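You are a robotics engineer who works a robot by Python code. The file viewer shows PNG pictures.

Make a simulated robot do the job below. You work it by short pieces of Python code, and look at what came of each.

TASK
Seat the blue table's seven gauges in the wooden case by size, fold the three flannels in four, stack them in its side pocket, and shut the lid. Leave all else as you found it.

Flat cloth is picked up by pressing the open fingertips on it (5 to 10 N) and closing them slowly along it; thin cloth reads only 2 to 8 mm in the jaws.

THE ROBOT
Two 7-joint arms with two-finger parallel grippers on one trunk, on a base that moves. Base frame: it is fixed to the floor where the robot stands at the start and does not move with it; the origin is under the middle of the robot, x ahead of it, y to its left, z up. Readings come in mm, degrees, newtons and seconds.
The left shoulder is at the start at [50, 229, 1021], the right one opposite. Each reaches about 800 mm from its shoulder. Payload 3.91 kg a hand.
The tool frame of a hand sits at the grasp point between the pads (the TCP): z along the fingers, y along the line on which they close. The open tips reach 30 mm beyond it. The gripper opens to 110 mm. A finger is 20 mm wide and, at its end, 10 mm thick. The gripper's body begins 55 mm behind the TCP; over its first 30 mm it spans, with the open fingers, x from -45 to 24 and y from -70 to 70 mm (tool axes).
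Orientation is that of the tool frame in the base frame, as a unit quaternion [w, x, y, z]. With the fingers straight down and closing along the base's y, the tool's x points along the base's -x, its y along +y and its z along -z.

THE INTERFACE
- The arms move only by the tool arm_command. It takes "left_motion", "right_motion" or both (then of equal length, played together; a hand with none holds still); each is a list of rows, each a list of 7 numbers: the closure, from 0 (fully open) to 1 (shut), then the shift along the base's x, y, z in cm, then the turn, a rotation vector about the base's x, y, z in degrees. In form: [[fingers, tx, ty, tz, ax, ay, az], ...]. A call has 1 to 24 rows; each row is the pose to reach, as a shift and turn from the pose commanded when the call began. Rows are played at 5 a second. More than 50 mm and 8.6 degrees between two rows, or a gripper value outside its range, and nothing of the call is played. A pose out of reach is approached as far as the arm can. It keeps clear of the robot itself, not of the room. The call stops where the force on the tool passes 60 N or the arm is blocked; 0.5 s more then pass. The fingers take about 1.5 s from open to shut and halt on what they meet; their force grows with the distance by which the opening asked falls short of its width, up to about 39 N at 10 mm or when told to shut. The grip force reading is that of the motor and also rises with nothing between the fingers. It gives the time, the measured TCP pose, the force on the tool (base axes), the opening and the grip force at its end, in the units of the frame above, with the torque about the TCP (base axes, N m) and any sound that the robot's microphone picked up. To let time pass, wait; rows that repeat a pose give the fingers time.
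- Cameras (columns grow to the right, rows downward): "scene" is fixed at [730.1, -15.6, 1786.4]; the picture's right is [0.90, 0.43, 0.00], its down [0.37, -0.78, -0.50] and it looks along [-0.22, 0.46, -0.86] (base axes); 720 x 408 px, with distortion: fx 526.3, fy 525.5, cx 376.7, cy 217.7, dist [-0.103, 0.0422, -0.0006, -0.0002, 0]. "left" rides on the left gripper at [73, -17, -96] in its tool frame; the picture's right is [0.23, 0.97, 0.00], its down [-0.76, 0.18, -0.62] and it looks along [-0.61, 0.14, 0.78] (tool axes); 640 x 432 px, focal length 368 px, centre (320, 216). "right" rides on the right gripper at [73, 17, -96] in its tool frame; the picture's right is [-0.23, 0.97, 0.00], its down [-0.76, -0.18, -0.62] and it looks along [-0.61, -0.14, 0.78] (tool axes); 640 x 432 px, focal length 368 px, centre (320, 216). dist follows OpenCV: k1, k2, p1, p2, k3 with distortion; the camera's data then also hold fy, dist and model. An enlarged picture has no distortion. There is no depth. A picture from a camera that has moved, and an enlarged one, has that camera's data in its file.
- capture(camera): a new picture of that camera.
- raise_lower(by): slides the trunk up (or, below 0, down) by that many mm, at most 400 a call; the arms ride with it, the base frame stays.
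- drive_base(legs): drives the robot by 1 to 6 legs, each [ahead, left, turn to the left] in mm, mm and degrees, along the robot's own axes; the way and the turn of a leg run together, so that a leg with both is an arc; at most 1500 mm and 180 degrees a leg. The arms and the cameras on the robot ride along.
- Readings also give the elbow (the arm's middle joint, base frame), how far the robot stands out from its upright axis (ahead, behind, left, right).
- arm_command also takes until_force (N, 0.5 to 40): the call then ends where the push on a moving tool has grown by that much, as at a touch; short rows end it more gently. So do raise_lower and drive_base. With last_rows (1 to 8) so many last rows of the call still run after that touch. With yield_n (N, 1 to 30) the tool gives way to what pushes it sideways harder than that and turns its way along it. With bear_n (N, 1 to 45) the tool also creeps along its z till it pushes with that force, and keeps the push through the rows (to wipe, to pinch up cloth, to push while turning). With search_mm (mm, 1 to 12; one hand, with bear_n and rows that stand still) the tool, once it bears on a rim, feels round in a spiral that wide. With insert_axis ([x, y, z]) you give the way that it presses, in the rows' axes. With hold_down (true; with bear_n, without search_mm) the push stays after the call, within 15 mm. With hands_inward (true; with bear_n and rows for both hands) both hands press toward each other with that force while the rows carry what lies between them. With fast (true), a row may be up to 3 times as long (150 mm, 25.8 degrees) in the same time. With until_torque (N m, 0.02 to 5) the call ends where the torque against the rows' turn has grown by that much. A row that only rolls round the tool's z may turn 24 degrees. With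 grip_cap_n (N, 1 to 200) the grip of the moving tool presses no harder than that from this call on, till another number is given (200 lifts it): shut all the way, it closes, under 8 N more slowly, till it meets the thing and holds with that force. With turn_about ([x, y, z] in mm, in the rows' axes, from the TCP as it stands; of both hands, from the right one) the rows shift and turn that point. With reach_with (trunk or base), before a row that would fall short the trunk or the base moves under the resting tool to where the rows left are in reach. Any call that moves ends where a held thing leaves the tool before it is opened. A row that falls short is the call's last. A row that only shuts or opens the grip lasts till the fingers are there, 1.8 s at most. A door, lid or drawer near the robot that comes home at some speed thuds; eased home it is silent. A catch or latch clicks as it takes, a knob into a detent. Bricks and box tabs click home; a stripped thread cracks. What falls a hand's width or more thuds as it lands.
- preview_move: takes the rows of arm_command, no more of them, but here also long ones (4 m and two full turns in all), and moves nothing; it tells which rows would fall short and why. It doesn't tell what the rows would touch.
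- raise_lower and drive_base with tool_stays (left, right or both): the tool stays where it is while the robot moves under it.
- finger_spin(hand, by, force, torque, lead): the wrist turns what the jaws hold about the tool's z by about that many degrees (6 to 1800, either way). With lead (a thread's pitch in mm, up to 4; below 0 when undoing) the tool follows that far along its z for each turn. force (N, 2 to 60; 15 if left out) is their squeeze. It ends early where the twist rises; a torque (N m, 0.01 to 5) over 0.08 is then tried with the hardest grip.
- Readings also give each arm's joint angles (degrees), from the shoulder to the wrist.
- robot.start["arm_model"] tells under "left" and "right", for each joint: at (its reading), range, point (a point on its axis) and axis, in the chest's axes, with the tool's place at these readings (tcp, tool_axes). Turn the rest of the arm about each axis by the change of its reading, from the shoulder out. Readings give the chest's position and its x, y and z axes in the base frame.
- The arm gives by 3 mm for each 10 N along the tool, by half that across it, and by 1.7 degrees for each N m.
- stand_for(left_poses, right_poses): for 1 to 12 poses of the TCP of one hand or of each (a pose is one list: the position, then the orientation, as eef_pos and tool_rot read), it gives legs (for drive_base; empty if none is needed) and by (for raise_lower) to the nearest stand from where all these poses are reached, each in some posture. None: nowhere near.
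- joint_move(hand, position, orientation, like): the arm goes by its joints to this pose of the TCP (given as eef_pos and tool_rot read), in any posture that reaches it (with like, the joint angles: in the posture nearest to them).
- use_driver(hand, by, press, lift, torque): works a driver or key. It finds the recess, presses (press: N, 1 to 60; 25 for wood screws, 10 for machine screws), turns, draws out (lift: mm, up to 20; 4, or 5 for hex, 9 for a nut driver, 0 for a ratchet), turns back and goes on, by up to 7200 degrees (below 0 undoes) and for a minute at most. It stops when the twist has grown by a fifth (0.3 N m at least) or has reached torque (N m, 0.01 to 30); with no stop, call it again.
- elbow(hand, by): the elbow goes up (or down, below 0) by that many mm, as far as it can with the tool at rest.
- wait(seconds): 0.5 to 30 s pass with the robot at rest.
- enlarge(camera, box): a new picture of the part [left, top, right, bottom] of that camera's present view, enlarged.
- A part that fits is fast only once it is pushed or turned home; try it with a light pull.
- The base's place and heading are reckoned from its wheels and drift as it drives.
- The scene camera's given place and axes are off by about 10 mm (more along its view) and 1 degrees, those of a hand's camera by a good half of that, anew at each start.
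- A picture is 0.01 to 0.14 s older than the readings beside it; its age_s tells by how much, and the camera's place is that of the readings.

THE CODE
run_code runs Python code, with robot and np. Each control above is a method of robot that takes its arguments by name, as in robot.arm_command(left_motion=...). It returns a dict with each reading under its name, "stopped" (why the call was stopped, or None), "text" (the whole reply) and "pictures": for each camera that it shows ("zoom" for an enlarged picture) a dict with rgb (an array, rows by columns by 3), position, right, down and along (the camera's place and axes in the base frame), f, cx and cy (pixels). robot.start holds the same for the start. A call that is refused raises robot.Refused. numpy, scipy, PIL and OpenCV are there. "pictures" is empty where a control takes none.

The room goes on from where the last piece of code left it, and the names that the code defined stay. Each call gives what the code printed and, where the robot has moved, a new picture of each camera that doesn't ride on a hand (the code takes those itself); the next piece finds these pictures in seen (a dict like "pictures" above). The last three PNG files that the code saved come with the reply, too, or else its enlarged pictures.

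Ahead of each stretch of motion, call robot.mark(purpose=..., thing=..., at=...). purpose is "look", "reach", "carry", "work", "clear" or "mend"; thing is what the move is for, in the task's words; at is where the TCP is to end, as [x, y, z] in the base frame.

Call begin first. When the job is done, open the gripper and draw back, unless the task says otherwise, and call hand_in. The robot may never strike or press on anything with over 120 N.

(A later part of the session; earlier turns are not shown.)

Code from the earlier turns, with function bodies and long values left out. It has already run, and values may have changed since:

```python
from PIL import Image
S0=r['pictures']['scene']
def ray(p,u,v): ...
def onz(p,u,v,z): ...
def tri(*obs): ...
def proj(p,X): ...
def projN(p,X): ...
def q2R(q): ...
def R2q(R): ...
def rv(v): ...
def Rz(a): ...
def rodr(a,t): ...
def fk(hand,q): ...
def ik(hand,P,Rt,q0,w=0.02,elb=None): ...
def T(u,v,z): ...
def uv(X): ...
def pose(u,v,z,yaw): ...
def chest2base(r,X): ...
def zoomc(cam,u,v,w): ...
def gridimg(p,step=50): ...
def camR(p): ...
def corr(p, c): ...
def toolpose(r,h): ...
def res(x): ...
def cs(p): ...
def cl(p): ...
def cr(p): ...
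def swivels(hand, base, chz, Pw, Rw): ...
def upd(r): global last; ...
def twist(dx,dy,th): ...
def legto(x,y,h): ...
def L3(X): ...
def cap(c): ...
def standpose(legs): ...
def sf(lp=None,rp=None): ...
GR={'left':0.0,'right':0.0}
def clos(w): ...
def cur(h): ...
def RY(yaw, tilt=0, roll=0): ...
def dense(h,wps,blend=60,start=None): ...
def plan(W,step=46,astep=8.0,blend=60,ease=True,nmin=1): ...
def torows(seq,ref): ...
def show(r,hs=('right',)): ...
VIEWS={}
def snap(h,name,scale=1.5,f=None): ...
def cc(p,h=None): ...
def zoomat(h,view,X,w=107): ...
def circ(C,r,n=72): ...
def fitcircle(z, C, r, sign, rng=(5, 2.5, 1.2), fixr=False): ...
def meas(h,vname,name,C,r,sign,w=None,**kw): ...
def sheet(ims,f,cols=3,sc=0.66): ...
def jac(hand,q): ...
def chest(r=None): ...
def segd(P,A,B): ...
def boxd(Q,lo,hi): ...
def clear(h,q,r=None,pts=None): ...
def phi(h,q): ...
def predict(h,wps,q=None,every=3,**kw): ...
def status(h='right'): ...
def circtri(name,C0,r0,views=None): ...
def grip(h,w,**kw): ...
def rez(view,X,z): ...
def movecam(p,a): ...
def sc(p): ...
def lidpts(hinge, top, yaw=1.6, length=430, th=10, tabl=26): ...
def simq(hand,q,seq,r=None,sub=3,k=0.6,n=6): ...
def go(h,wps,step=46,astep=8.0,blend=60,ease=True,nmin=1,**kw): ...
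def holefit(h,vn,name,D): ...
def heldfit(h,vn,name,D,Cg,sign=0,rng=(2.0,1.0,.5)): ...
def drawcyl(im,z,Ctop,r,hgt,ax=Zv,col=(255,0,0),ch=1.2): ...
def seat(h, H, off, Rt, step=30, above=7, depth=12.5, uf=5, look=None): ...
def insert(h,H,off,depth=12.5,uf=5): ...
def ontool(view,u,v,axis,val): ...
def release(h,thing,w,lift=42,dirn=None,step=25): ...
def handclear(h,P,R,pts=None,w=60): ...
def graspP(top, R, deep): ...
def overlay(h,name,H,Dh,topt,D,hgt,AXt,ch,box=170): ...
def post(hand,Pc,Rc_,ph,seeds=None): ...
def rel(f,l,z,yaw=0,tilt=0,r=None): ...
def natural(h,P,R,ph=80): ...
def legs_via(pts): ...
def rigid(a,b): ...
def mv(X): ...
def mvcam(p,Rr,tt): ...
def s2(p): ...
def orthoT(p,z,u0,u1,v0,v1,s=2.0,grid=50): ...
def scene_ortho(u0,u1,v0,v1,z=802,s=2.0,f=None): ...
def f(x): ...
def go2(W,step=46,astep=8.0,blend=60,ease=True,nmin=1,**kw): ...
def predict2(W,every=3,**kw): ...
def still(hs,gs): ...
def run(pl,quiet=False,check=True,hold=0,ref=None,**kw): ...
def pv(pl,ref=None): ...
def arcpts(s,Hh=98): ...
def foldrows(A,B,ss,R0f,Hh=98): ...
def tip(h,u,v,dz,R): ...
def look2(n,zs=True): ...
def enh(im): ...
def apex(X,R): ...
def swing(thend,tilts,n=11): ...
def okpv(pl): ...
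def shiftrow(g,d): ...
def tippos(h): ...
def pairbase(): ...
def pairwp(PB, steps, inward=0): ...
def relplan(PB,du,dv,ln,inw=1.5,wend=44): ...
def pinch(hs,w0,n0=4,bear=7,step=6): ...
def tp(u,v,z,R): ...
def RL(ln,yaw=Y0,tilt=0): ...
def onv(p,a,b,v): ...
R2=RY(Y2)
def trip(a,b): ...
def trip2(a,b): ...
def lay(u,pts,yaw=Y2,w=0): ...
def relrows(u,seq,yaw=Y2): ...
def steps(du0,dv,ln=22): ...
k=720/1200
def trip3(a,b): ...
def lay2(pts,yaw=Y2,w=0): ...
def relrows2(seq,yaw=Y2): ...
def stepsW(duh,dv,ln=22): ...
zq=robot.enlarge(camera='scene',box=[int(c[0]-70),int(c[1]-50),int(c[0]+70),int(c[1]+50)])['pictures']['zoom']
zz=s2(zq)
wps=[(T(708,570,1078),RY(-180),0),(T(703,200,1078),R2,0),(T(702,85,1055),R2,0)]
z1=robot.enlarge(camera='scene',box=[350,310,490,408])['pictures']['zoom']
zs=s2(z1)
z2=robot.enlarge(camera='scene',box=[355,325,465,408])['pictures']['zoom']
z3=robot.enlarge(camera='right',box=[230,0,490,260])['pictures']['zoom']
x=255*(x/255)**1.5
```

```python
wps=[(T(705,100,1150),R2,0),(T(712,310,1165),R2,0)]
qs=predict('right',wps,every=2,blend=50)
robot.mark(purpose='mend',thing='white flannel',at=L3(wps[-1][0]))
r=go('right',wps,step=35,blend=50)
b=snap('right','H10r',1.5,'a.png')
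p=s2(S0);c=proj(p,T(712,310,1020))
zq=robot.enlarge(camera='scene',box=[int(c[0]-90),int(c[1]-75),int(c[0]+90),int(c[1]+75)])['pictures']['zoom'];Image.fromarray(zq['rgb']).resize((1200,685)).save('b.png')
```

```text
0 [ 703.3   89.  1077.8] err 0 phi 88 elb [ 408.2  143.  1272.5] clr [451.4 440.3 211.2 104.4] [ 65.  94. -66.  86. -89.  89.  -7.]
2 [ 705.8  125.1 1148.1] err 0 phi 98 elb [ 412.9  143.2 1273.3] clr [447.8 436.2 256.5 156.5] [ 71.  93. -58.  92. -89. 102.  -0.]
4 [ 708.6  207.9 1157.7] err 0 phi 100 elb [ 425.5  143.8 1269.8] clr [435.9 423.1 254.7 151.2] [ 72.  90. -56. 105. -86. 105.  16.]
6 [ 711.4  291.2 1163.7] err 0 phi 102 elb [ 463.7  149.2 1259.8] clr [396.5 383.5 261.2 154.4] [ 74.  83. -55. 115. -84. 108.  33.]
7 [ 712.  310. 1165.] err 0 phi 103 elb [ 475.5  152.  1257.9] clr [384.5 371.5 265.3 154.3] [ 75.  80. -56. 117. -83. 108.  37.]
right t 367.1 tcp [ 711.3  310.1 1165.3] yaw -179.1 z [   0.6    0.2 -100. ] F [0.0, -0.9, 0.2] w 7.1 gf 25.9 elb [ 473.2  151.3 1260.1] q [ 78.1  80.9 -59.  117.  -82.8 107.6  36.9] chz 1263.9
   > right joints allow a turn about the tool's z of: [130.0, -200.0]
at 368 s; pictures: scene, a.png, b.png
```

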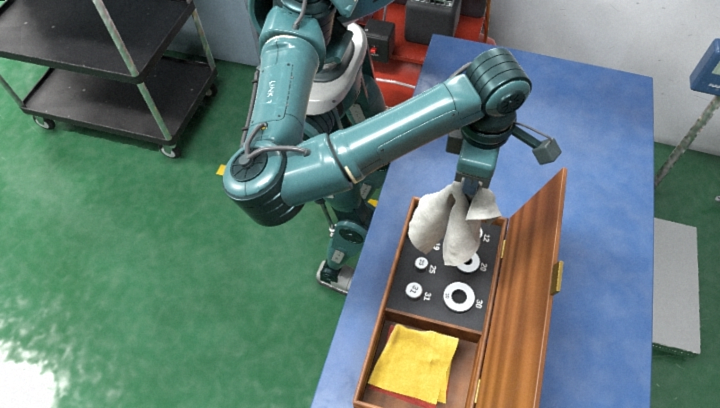

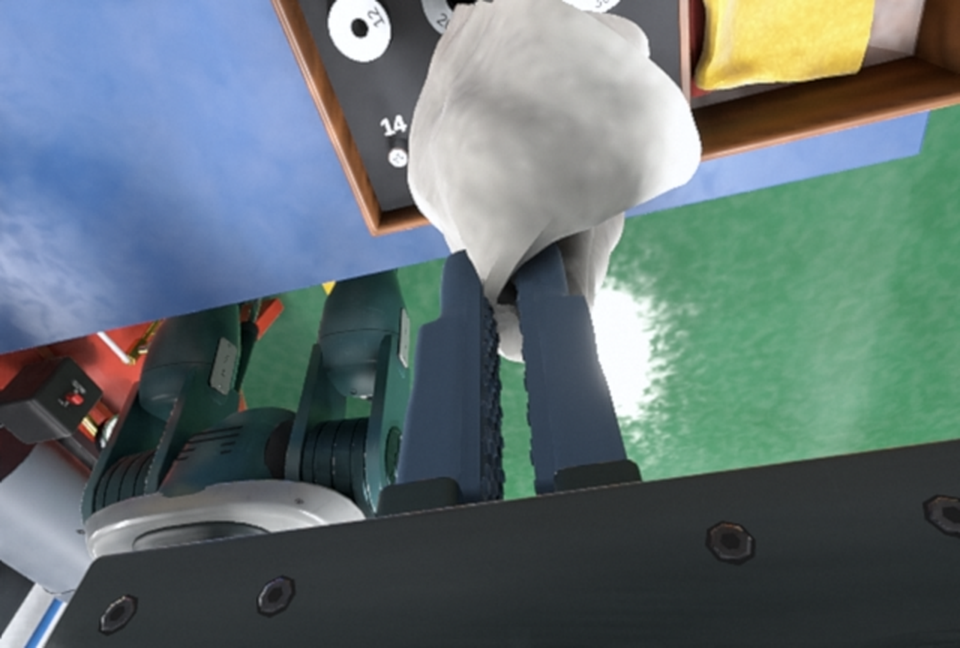

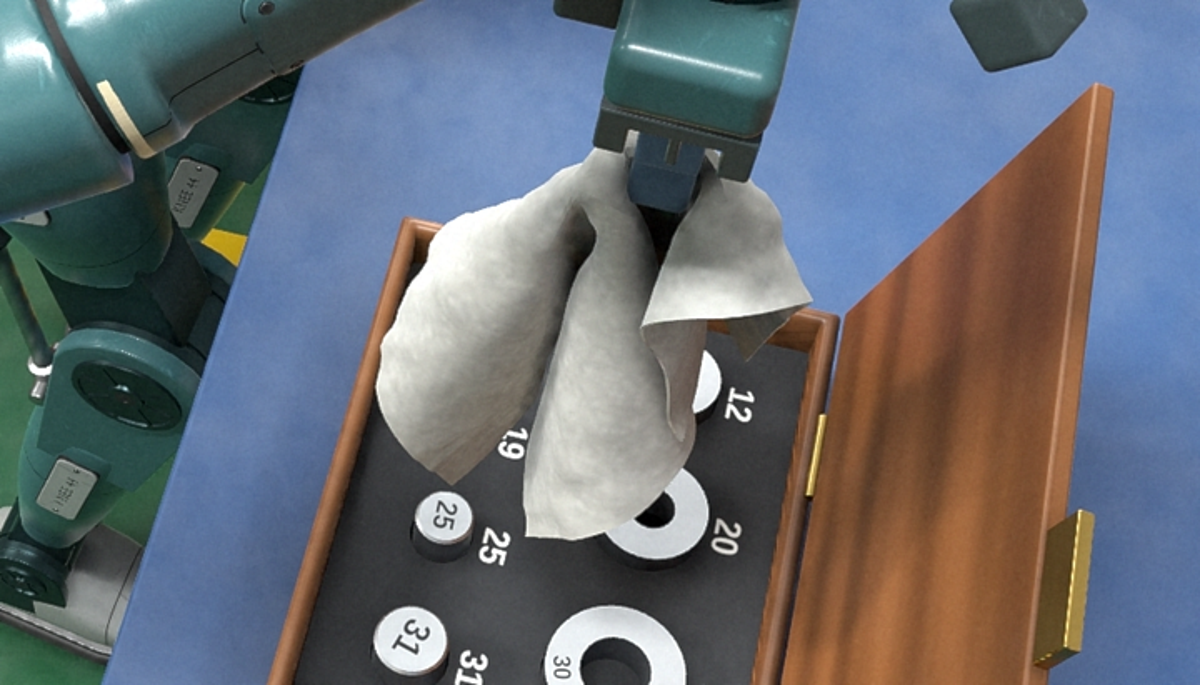

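```python
def Rf(t): return RY(-180,t)
vv=740
wps=[(T(690,520,1160),Rf(0),0),(T(645,700,1110),Rf(0),0),(tp(640,vv,1050,Rf(0)),Rf(0),0),(tp(655,vv,1025,Rf(0)),Rf(0),0),(tp(705,vv,997,Rf(0)),Rf(0),0),(tp(772,vv,930,Rf(0)),Rf(0),0),(tp(830,vv,862,Rf(0)),Rf(0),0),(tp(868,vv,820,Rf(0)),Rf(0),0)]
print(okpv({'right':[(P,R,1.0) for P,R,w in wps]}))
qs=predict('right',wps,every=2,blend=30)
```

```text
True
0 [ 708.8  335.  1164.7] err 0 phi 102 elb [ 486.8  154.9 1258.9] clr [374.1 361.1 273.3 156.7] [ 79.  78. -60. 120. -82. 108.  42.]
2 [ 699.6  425.7 1162.4] err 0 phi 102 elb [ 551.5  181.7 1257. ] clr [312.3 299.3 279.3 163.5] [ 84.  65. -64. 126. -80. 108.  62.]
4 [ 689.6  516.1 1158.7] err 0 phi 99 elb [ 621.6  234.6 1268.3] clr [255.3 242.3 261.4 175.3] [ 89.  49. -71. 127. -79. 105.  80.]
6 [ 669.4  602.3 1137.1] err 0 phi 94 elb [ 673.9  305.5 1279.4] clr [226.3 213.3 233.3 213.1] [ 93.  33. -79. 126. -81.  99.  95.]
8 [ 648.3  687.5 1112.7] err 0 phi 90 elb [ 704.9  392.7 1286.4] clr [215.1 202.1 222.1 270. ] [ 94.  16. -86. 119. -84.  93. 105.]
10 [ 659.2  740.  1054.7] err 0 phi 87 elb [ 711.6  444.8 1266.1] clr [194.9 181.9 201.9 292.7] [ 91.   6. -94. 109. -91.  86. 104.]
12 [ 731.8  740.  1000.2] err 0 phi 86 elb [ 710.7  444.5 1240.8] clr [176.8 163.8 182.  264. ] [ 86.   6. -99.  94. -94.  81.  90.]
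14 [794.3 740.  933.9] err 0 phi 86 elb [ 705.8  464.3 1204.4] clr [158.2 145.2 158.3 246.7] [  80.    3. -103.   76.  -97.   75.   76.]
16 [854.2 740.  865.2] err 0 phi 88 elb [ 688.2  513.1 1161.5] clr [164.4 151.4 160.6 245.9] [  71.   -7. -103.   47.  -97.   70.   58.]
17 [868. 740. 850.] err 0 phi 89 elb [ 678.9  534.5 1151.1] clr [177.4 164.4 171.7 246. ] [  69.  -11. -102.   36.  -97.   69.   51.]
at 369 s; pictures: scene
```

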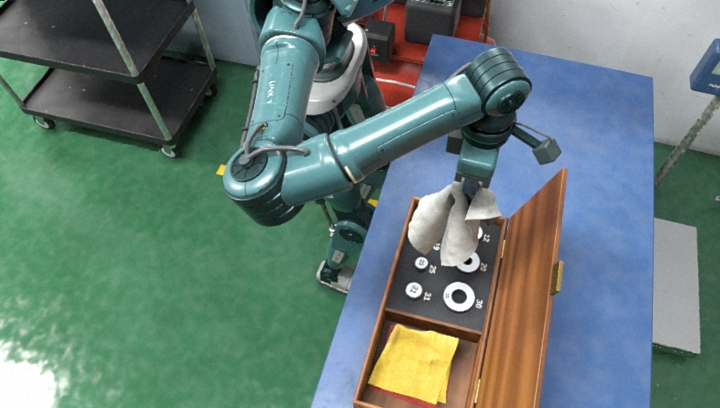

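```python
robot.mark(purpose='mend',thing='white flannel',at=L3(wps[-1][0]))
r=go('right',wps[:3],step=40,blend=50)
r=go('right',wps[3:],step=24,blend=25)
b=snap('right','H11r',1.5,'a.png')
im,zp=scene_ortho(540,960,560,920,z=808,s=2.0,f='b.png')
ib=orthoT(cc(b),808,540,960,560,920,2.0);Image.fromarray(ib).save('c.png')
```

```text
right t 372.3 tcp [ 640.5  740.6 1079.6] yaw -179.7 z [  -0.2    0.  -100. ] F [0.2, -0.6, 0.4] w 7.1 gf 24.8 elb [ 711.8  448.5 1256. ] q [ 88.6   5.7 -87.6 112.1 -90.4  92.6 107.2] chz 1263.4
   > right joints allow a turn about the tool's z of: [60.0, -280.0]
right t 376.1 tcp [867.8 739.3 850.3] yaw -180.2 z [  -0.4    0.2 -100. ] F [0.0, -0.9, 0.6] w 7.1 gf 26.2 elb [ 678.2  531.3 1144.9] q [  67.6  -10.   -98.1   36.9 -100.4   70.2   51.4] chz 1263.4
   > right joints allow a turn about the tool's z of: [120.0, -220.0]
at 376 s; pictures: scene, a.png, b.png, c.png
```

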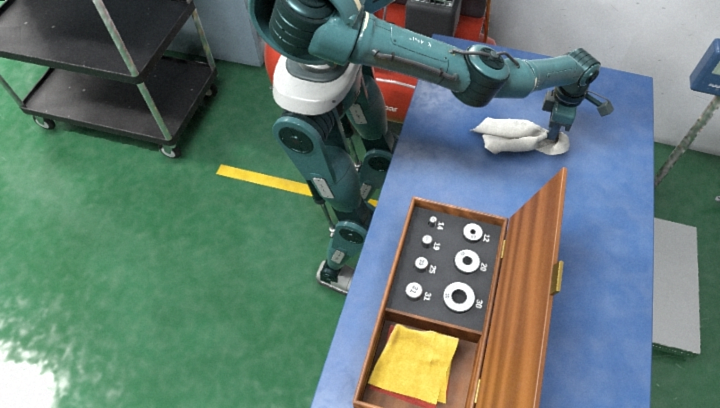

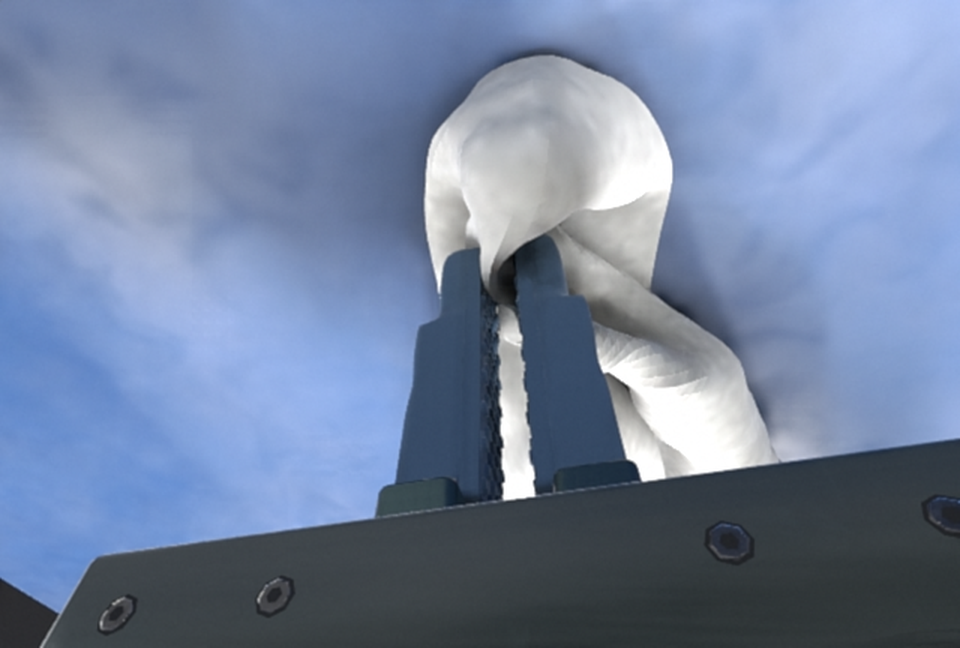

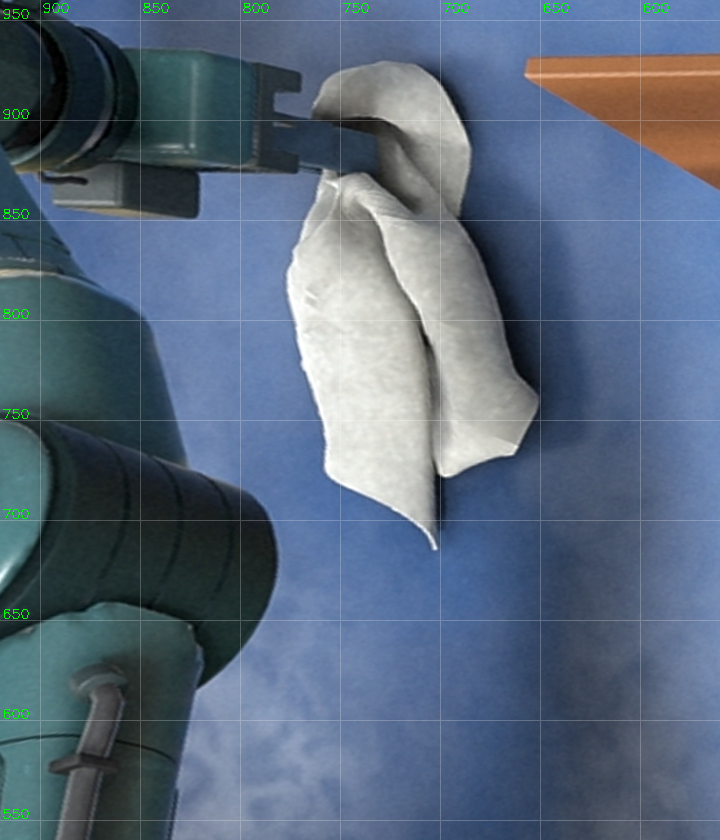

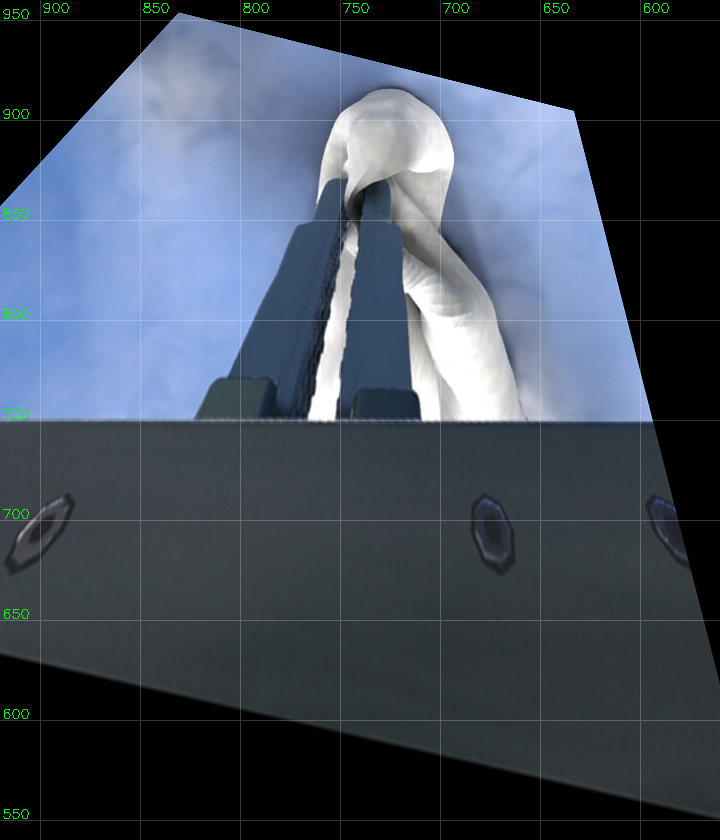

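```python
Rl=RY(15)
wps=[(T(635,900,985),RY(45,-3),100),(T(650,745,935),Rl,90)]
qs=predict('left',wps,every=2)
robot.mark(purpose='mend',thing='white flannel',at=L3(wps[-1][0]))
r=go('left',wps)
a=snap('left','H12l',1.5,'a.png')
z1=robot.enlarge(camera='left',box=[60,0,420,243])['pictures']['zoom'];x=z1['rgb'].astype(float);x=255*(x/255)**1.5
Image.fromarray(x.astype(np.uint8)).resize((1280,864)).save('b.png')
p=s2(S0);c=proj(p,T(790,720,815))
zq=robot.enlarge(camera='scene',box=[int(c[0]-60),int(c[1]-34),int(c[0]+60),int(c[1]+34)])['pictures']['zoom'];x=zq['rgb'].astype(float);x=255*(x/255)**1.5
Image.fromarray(x.astype(np.uint8)).resize((1440,822)).save('c.png')
```

```text
0 [ 626.9 1015.2  996.9] err 0 phi 82 elb [ 413.8 1221.3 1256.7] clr [650.3 865.9 608.3 534.2] [  86.   89. -104.  133.  -98.   76.  -70.]
2 [633.2 927.3 986.9] err 0 phi 84 elb [ 510.  1198.5 1243.2] clr [650.3 799.9 519.7 469.3] [  83.   70. -103.  137. -103.   77.  -63.]
4 [640.4 844.  966.9] err 0 phi 87 elb [ 600.  1138.8 1219.1] clr [650.3 707.  436.5 394.4] [  79.   50. -103.  133. -108.   78.  -61.]
6 [648.2 763.2 940.9] err 0 phi 90 elb [ 658.4 1057.5 1194.6] clr [614.8 608.2 358.8 315.3] [  77.   31. -104.  124. -111.   79.  -66.]
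7 [650. 745. 935.] err 0 phi 90 elb [ 667.1 1038.1 1190.1] clr [597.9 586.5 342.1 296.8] [  76.   27. -105.  121. -112.   79.  -68.]
left t 378.3 tcp [649.5 745.1 934.5] yaw 15.0 z [  -0.4   -0.  -100. ] F [0.6, -0.3, -0.1] w 89.6 gf 0.1 elb [ 671.1 1035.8 1202. ] q [  78.7   26.  -107.6  120.8 -110.6   76.4  -67.2] chz 1263.8
   > left joints allow a turn about the tool's z of: [110.0, -260.0]
at 378 s; pictures: scene, a.png, b.png, c.png
```

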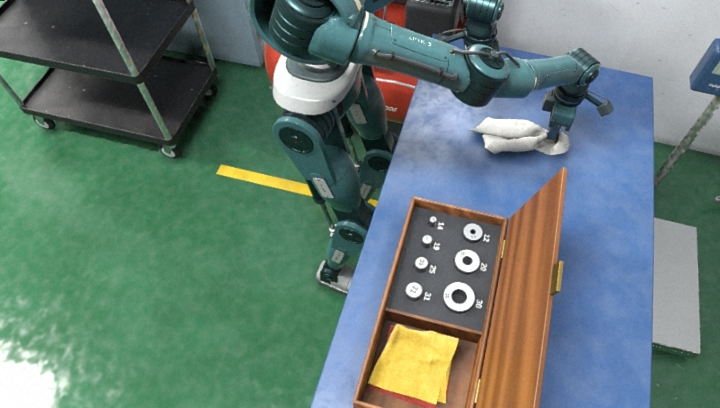

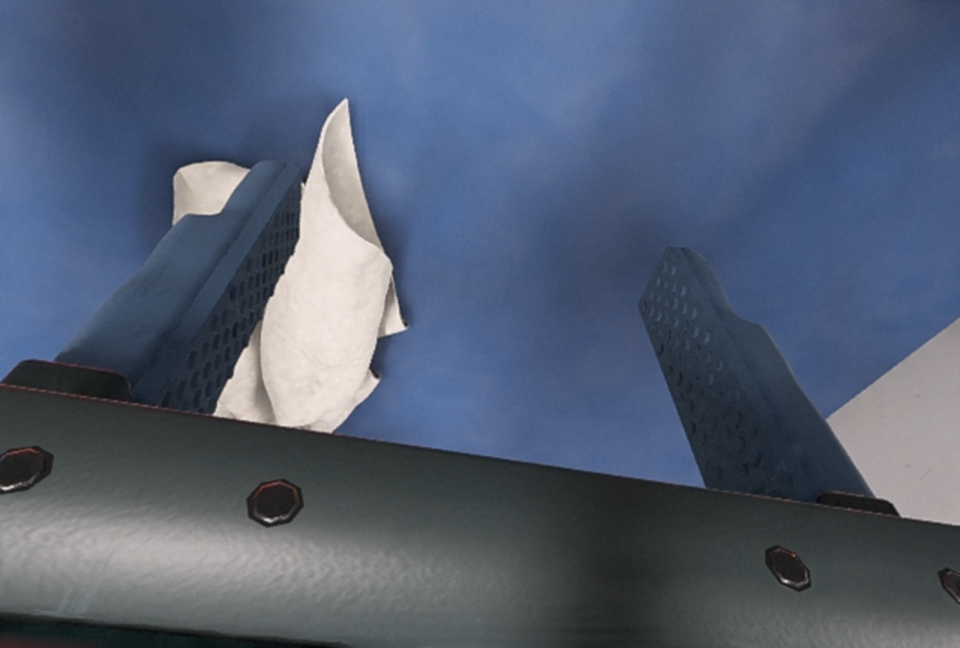

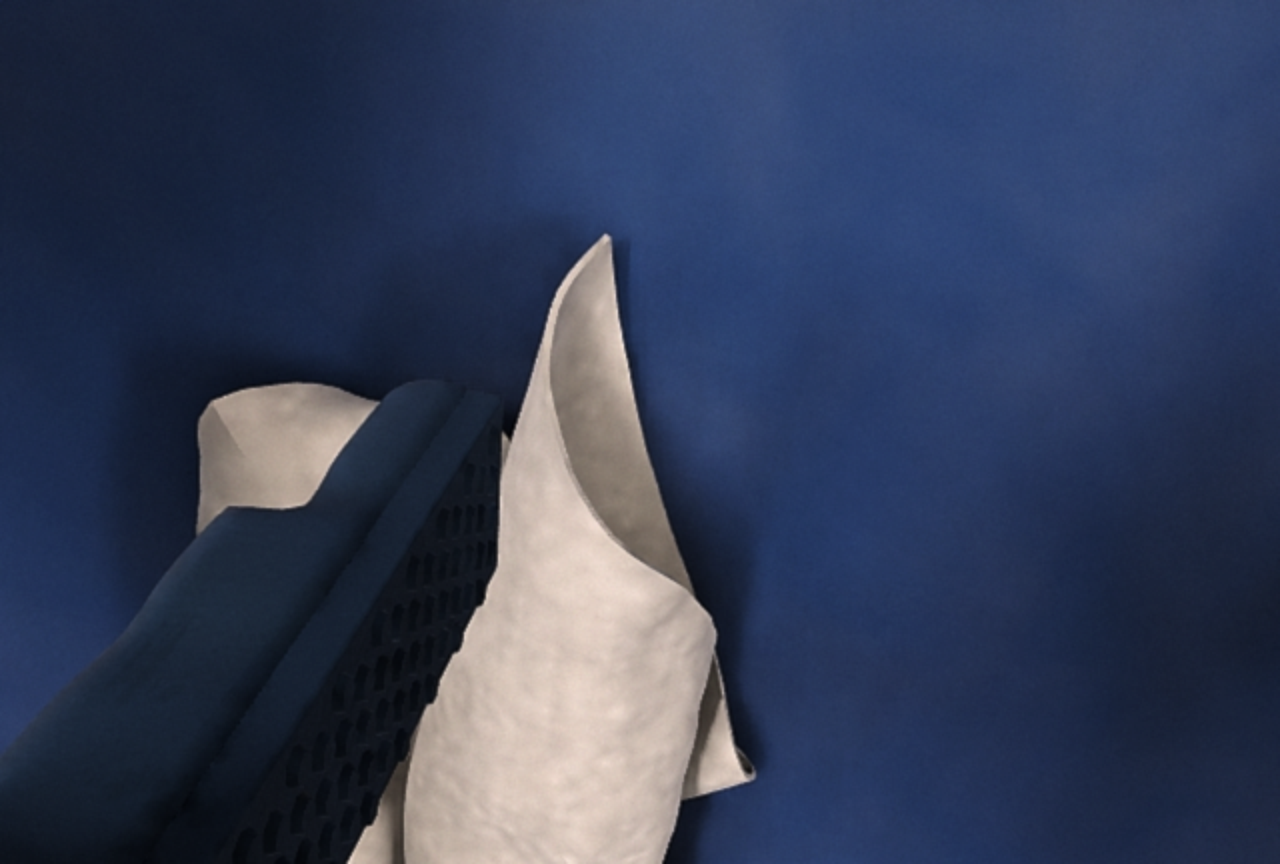

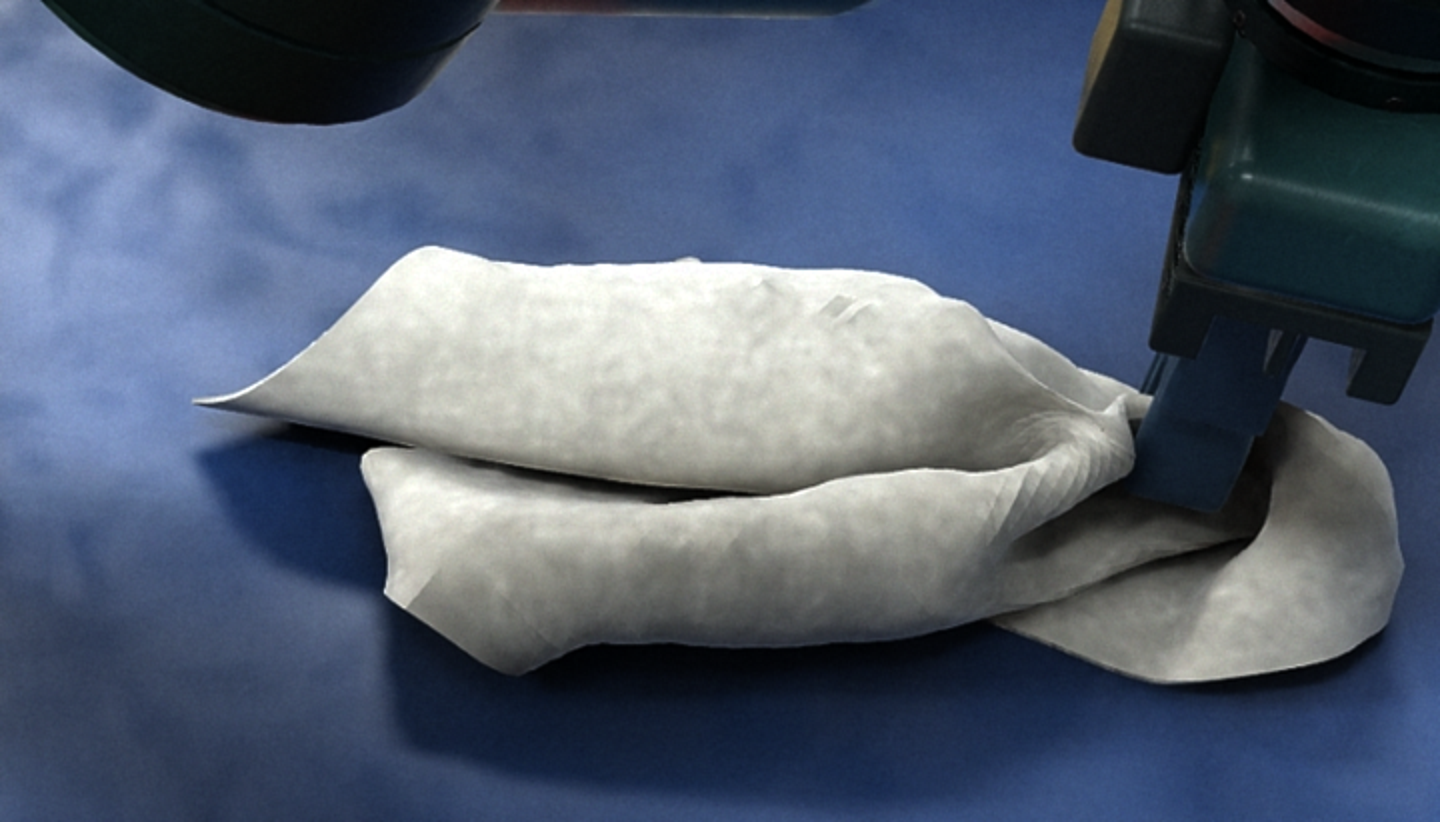

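```python
zs=s2(zq);g=cc(VIEWS['H12l']);zl=dict(z1);zl['P'],zl['R']=cur('left');zl['hand']='left'
def trip4(a,b): 
    X,e=tri((zs,a[0]/2,a[1]/2),(g,b[0]/1.5,b[1]/1.5));return uv(X),e
print('tip',trip4((193,402),(347,98)))
print('hump',trip4((430,247),(391,262)))
print('rightlobe',trip4((365,452),(250,165)),trip4((388,595),(178,170)),trip4((520,673),(175,175)))
for z in (803,815,830): print(z,[uv(onz(g,a_/1.5,b_/1.5,z)) for a_,b_ in((347,98),(408,328),(380,378),(360,180),(322,140))],uv(onz(zs,193/2,402/2,z)))
# offset scene vs left hand from table-level features seen before: (-15,-3)
print(uv(tippos('right')),uv(onz(zs,1180/2,503/2,820)))
```

```text
tip (array([678.2, 698.7, 805.8]), [8.1, 8.1])
hump (array([722.4, 738.5, 824.5]), [3.3, 3.3])
rightlobe (array([713.8, 676.4, 825.1]), [9.8, 9.8]) (array([728.3, 649.2, 819.8]), [5.9, 5.9]) (array([751.2, 645.2, 802.4]), [13.8, 13.8])
803 [array([671.2, 695.6, 803. ]), array([766.8, 762.1, 803. ]), array([807.7, 762.5, 803. ]), array([701. , 711.8, 803. ]), array([691.8, 692.1, 803. ])] [685.2 706.3 803. ]
815 [array([666.7, 696.5, 815. ]), array([757.1, 759.4, 815. ]), array([795.8, 759.8, 815. ]), array([694.9, 711.8, 815. ]), array([686.2, 693.2, 815. ])] [685.5 695.9 815. ]
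830 [array([661.1, 697.6, 830. ]), array([745. , 756.1, 830. ]), array([781. , 756.4, 830. ]), array([687.2, 711.9, 830. ]), array([679.2, 694.5, 830. ])] [686. 683. 830.]
[867.7 739.3 820.3] [882.  720.8 820. ]
at 378 s; pictures: none, as the robot has not moved
```

```python
Rl=RY(16)
P0=tip('left',689,703,5,Rl)
robot.mark(purpose='mend',thing='white flannel',at=L3(P0))
r=go('left',[(tip('left',682,706,45,Rl),Rl,44),(P0,Rl,40)],step=30,blend=25)
a=snap('left','H13l',1.5,'a.png')
p=s2(S0);c=proj(p,T(740,720,815))
zq=robot.enlarge(camera='scene',box=[int(c[0]-60),int(c[1]-34),int(c[0]+60),int(c[1]+34)])['pictures']['zoom'];x=zq['rgb'].astype(float);x=255*(x/255)**1.2
Image.fromarray(x.astype(np.uint8)).resize((1440,822)).save('c.png')
```

```text
left t 380.0 tcp [689.4 703.  833.7] yaw 16.4 z [   0.2    0.  -100. ] F [0.7, -0.1, 0.3] w 40.8 gf 0.0 elb [ 672.4  977.8 1144.9] q [  68.3   14.8 -111.1   96.9 -116.    67.9  -73.4] chz 1263.8
   > left joints allow a turn about the tool's z of: [110.0, -280.0]
at 380 s; pictures: scene, a.png, c.png
```

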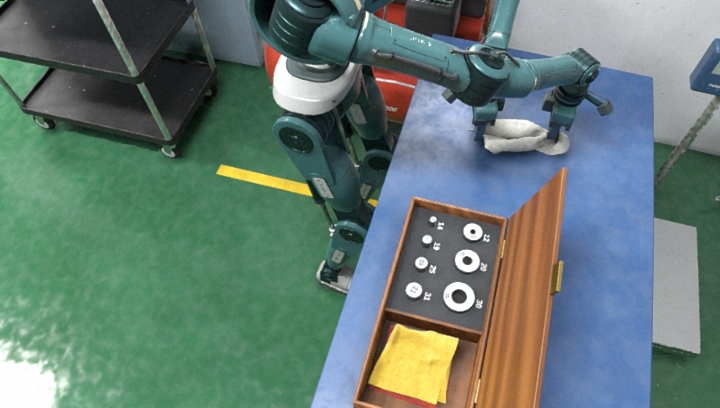

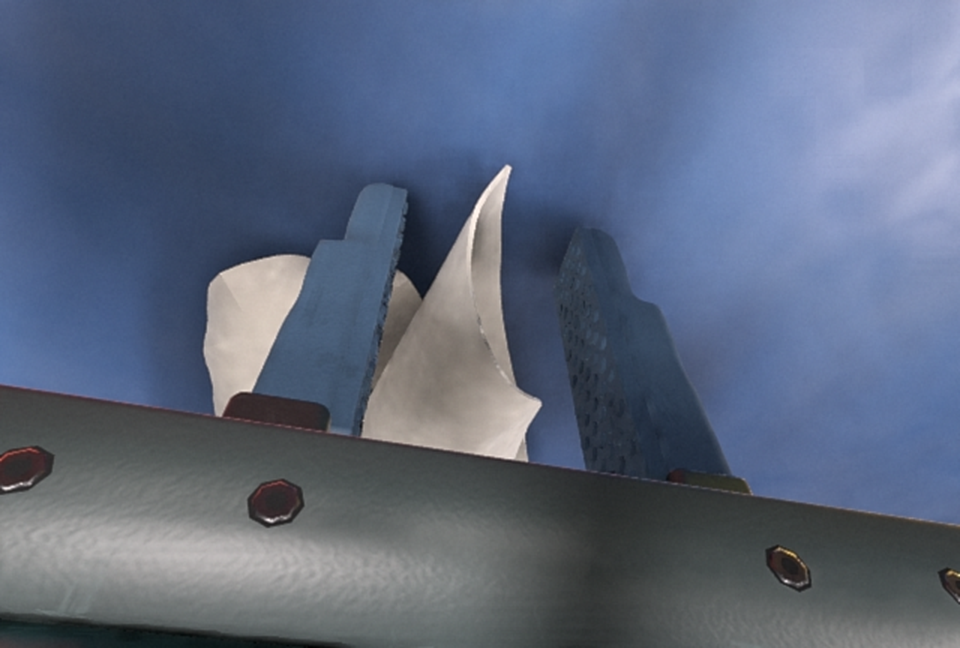

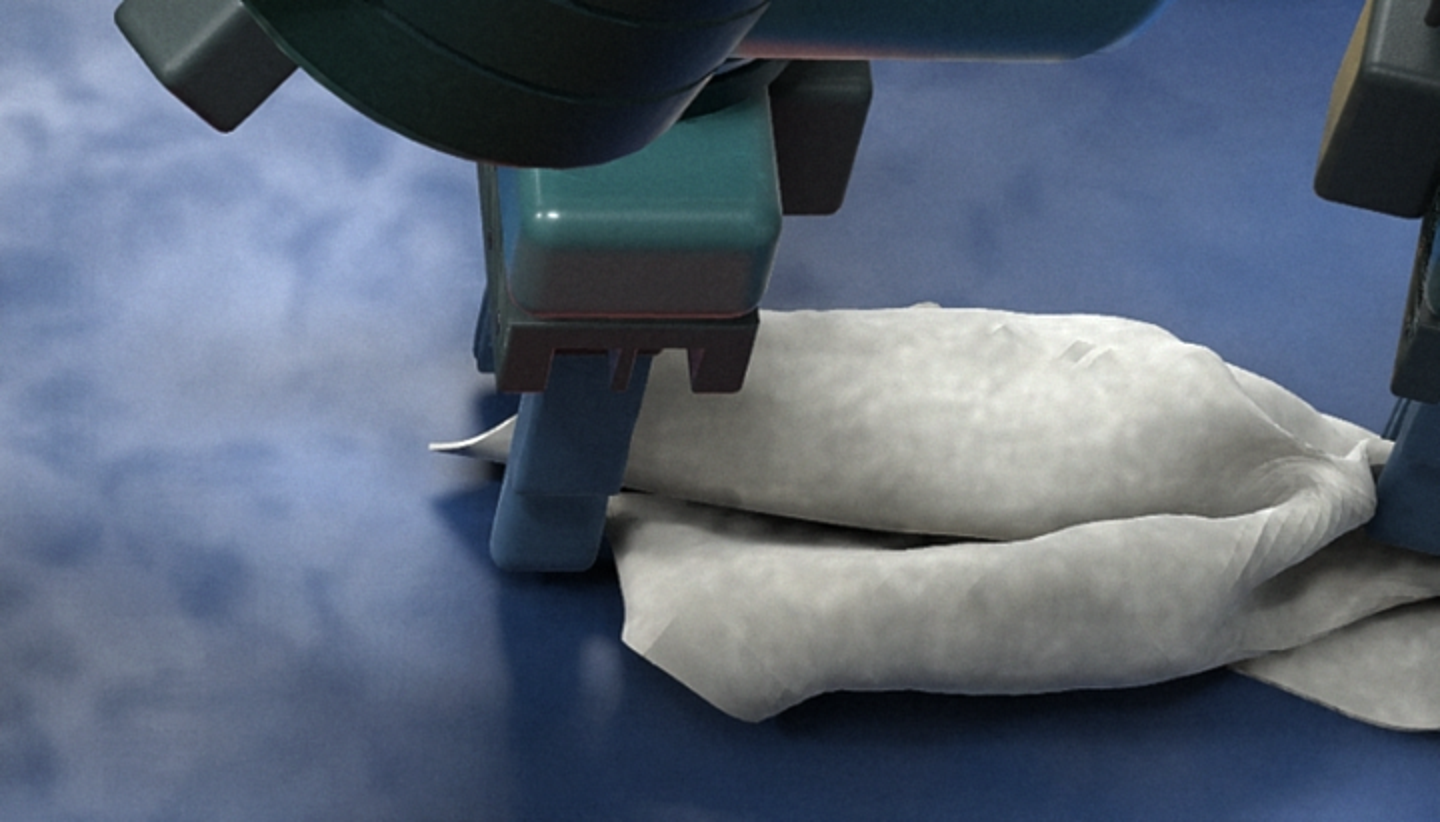

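```python
rows=[shiftrow(clos(w),T(0,0,-2)) for w in(32,24,16,8,0,0,0)]
r=upd(robot.arm_command(left_motion=rows));GR['left']=1.0;show(r,['left'])
a=snap('left','H14l',1.5,'a.png')
zq=robot.enlarge(camera='scene',box=[int(c[0]-60),int(c[1]-34),int(c[0]+60),int(c[1]+34)])['pictures']['zoom'];x=zq['rgb'].astype(float);x=255*(x/255)**1.2
Image.fromarray(x.astype(np.uint8)).resize((1080,616)).save('c.png')
# plan: right lets go and backs off to a viewing pose, left lifts the corner
Rv=RY(90,0)
for nm,W in dict(a={'left':[(T(700,740,950),RY(20,5),0),(T(720,770,1100),RY(30,15),0),(T(725,780,1185),RY(35,20),0)],
   'right':[(T(866,735,930),RY(-180),40),(T(800,640,1000),RY(-200),70),(T(740,560,1020),RY(-230,10),90)]}).items():
    print(okpv({h:[(P,R,0.5) for P,R,w in W[h]] for h in W}));Q=predict2(W,every=4)
```

```text
left t 382.0 tcp [689.4 702.9 831.7] yaw 16.4 z [   0.2    0.  -100. ] F [0.6, -0.1, 0.7] w 2.0 gf 28.8 elb [ 672.2  976.9 1143.9] q [  68.1   14.7 -111.2   96.7 -116.2   67.7  -73.4] chz 1263.8
   > left_mean force: [0.55, -0.06, 0.48]
   > right_mean force: [-0.17, -1.04, 0.31]
   > left joints allow a turn about the tool's z of: [110.0, -280.0]
True
left 0 [691.5 710.4 855.5] err 0 phi 88 elb [ 674.3  988.5 1156.2] clr [545.8 532.8 280.8 240.9] [  70.   17. -110.  101. -116.   70.  -72.]
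right 0 [867.4 738.3 866.4] err 0 phi 93 elb [ 683.9  521.  1153.7] clr [168.3 155.3 163.  244.1] [  69.   -8.  -98.   42. -101.   72.   54.]
left 4 [ 710.8  756.2 1030.8] err 0 phi 85 elb [ 676.7 1038.5 1260.1] clr [608.4 599.4 344.9 295.1] [  90.   27.  -99.  121. -104.   87.  -61.]
right 4 [830.4 683.8 967.7] err 0 phi 91 elb [ 704.3  415.4 1206.4] clr [158.6 145.6 137.4 185.9] [ 80.  12. -95.  78. -99.  81.  79.]
left 8 [ 723.2  776.4 1154.1] err 0 phi 79 elb [ 661.2 1043.9 1348.5] clr [633.  637.8 405.  325.8] [108.  28. -93. 121. -89.  97. -56.]
right 8 [ 761.8  589.1 1012.7] err 0 phi 91 elb [ 666.4  295.9 1226.9] clr [200.4 187.4 146.5  70.3] [ 82.  35. -92. 106. -92.  83. 111.]
left 10 [ 725.  780. 1185.] err 0 phi 76 elb [ 651.6 1042.5 1376.2] clr [638.8 650.5 422.2 334.3] [114.  28. -94. 120. -85.  98. -56.]
right 10 [ 740.  560. 1020.] err 0 phi 91 elb [ 641.7  259.8 1229.5] clr [218.7 205.7 148.6  63.8] [ 82.  43. -91. 112. -89.  81. 119.]
at 382 s; pictures: scene, a.png, c.png
```

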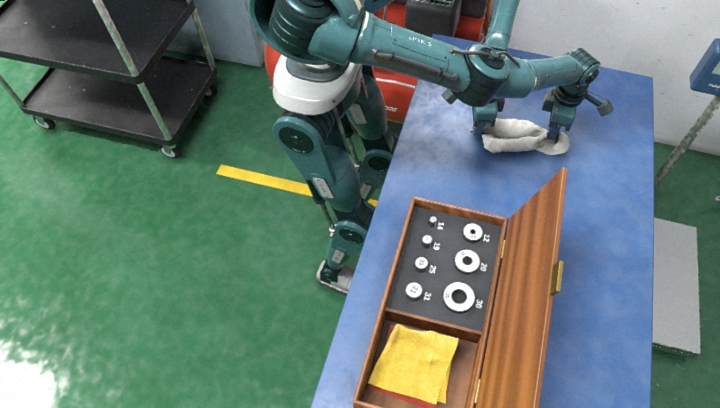

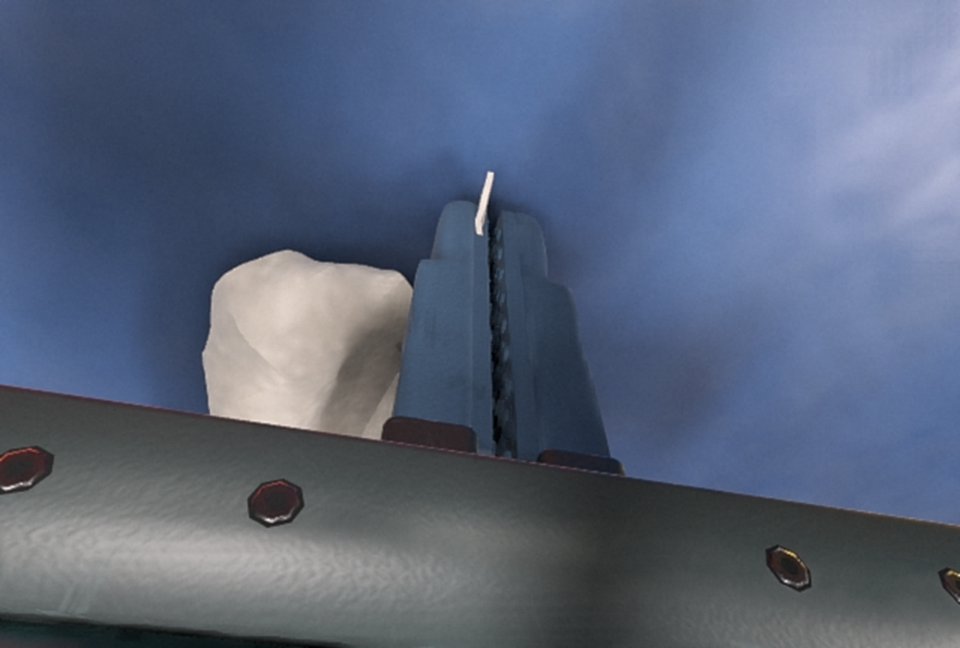

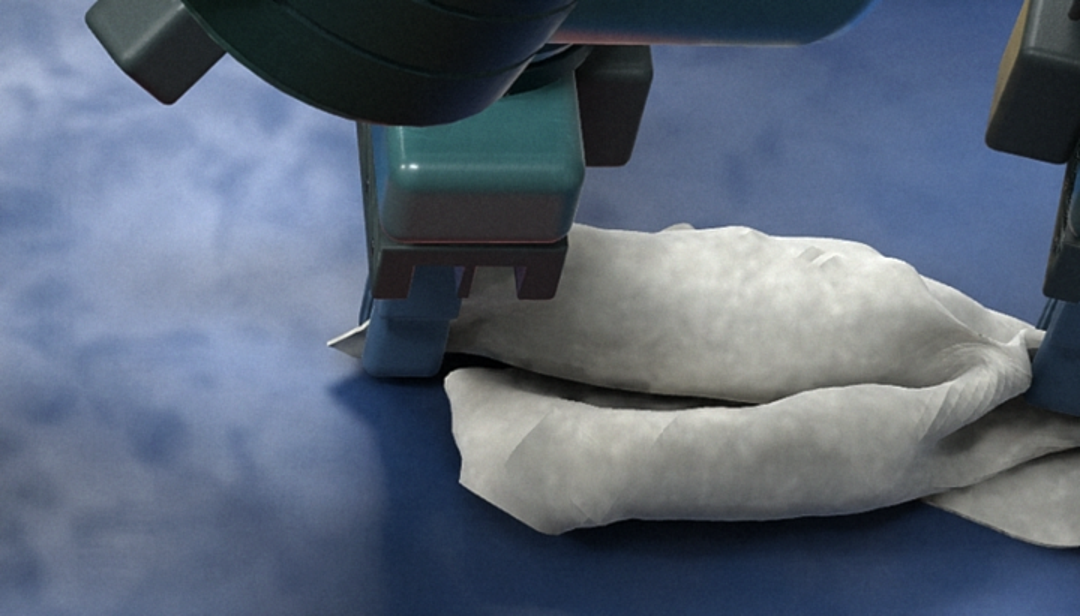

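```python
PL_,RL_=cur('left');PR_,RR_=cur('right')
robot.mark(purpose='mend',thing='white flannel',at=L3(T(830,800,1185)))
r=run({'right':[(PR_,RR_,clos(w)) for w in(16,26)]+[(PR_+T(0,0,z),RR_,clos(30)) for z in(12,40)]},quiet=True)
W={'left':[(PL_+T(3,8,15),RL_,0),(T(725,765,910),RY(18,-5),0),(T(795,805,1050),RY(20,5),0),(T(830,800,1185),RY(20,12),0)],
   'right':[(T(840,700,960),RY(-170),40),(T(770,625,990),RY(-140,-5),60),(T(690,570,990),RY(-110,-12),70),(T(650,545,990),RY(-90,-20),70)]}
print(okpv({h:[(P,R,0.5) for P,R,w in W[h]] for h in W}));Q=predict2(W,every=4)
r=go2(W,step=32)
a,b=look2('H15')
p=s2(S0);c=proj(p,T(830,800,980))
zq=robot.enlarge(camera='scene',box=[int(c[0]-110),max(0,int(c[1]-80)),int(c[0]+110),int(c[1]+80)])['pictures']['zoom'];x=zq['rgb'].astype(float);x=255*(x/255)**1.2
Image.fromarray(x.astype(np.uint8)).resize((1440,822)).save('c.png')
```

```text
True
left 0 [690.3 705.3 835.9] err 0 phi 89 elb [ 671.8  980.9 1144.8] clr [538.1 525.1 273.8 234.7] [  68.   15. -111.   97. -116.   68.  -74.]
right 0 [860.3 727.9 910.3] err 0 phi 92 elb [ 697.8  486.7 1177. ] clr [154.4 141.4 147.7 232.6] [  74.   -1.  -97.   55. -100.   76.   57.]
left 4 [714.3 746.5 889.3] err 0 phi 88 elb [ 667.5 1028.5 1176.3] clr [587.8 575.2 305.1 271.1] [  73.   25. -105.  103. -107.   72.  -81.]
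right 4 [793.4 650.5 979.5] err 0 phi 88 elb [ 695.2  362.  1221.9] clr [175.9 162.9 144.4 158.1] [  82.   22.  -98.   96. -101.   78.   47.]
left 8 [ 771.9  791.8 1003.8] err 0 phi 86 elb [ 661.3 1067.2 1242.5] clr [626.4 625.9 347.4 305.2] [ 86.  33. -98. 106. -98.  81. -87.]
right 8 [717.  588.6 990. ] err 0 phi 87 elb [ 649.4  269.3 1231.8] clr [213.7 200.7 175.8 135.6] [  83.   41. -100.  122. -106.   71.   24.]
left 12 [ 825.   800.7 1165.7] err 0 phi 85 elb [ 659.4 1057.8 1329.6] clr [635.8 643.6 413.5 325.3] [104.  31. -92.  99. -88.  93. -93.]
right 12 [655.7 548.6 990. ] err 0 phi 86 elb [ 580.1  201.9 1229.8] clr [274.8 261.8 197.5 149.8] [  80.   59. -102.  135. -105.   61.   -9.]
left 13 [ 830.  800. 1185.] err 0 phi 84 elb [ 658.3 1053.8 1341.6] clr [636.4 644.8 423.2 328. ] [106.  30. -92.  98. -87.  94. -94.]
right 13 [650. 545. 990.] err 0 phi 86 elb [ 571.7  196.2 1229. ] clr [282.4 269.4 198.4 152.1] [  79.   61. -101.  136. -104.   60.  -13.]
left t 387.6 tcp [ 829.8  800.4 1185.4] yaw 19.9 z [ 19.5   7.1 -97.8] F [0.9, -0.3, -0.2] w 2.0 gf 29.2 elb [ 657.9 1054.1 1341.1] q [106.4  30.  -91.4  97.4 -87.1  94.1 -94.2] chz 1262.8
right t 387.6 tcp [649.3 545.3 989.9] yaw -89.9 z [  0.2  34.5 -93.9] F [-0.2, -0.6, 0.5] w 71.1 gf 0.1 elb [ 572.2  195.5 1232.1] q [  80.9   60.6 -102.8  135.9 -103.9   59.3  -13.1] chz 1262.8
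   > left joints allow a turn about the tool's z of: [70.0, -270.0]
   > right joints allow a turn about the tool's z of: [180.0, -160.0]
at 389 s; pictures: scene, a.png, c.png
```

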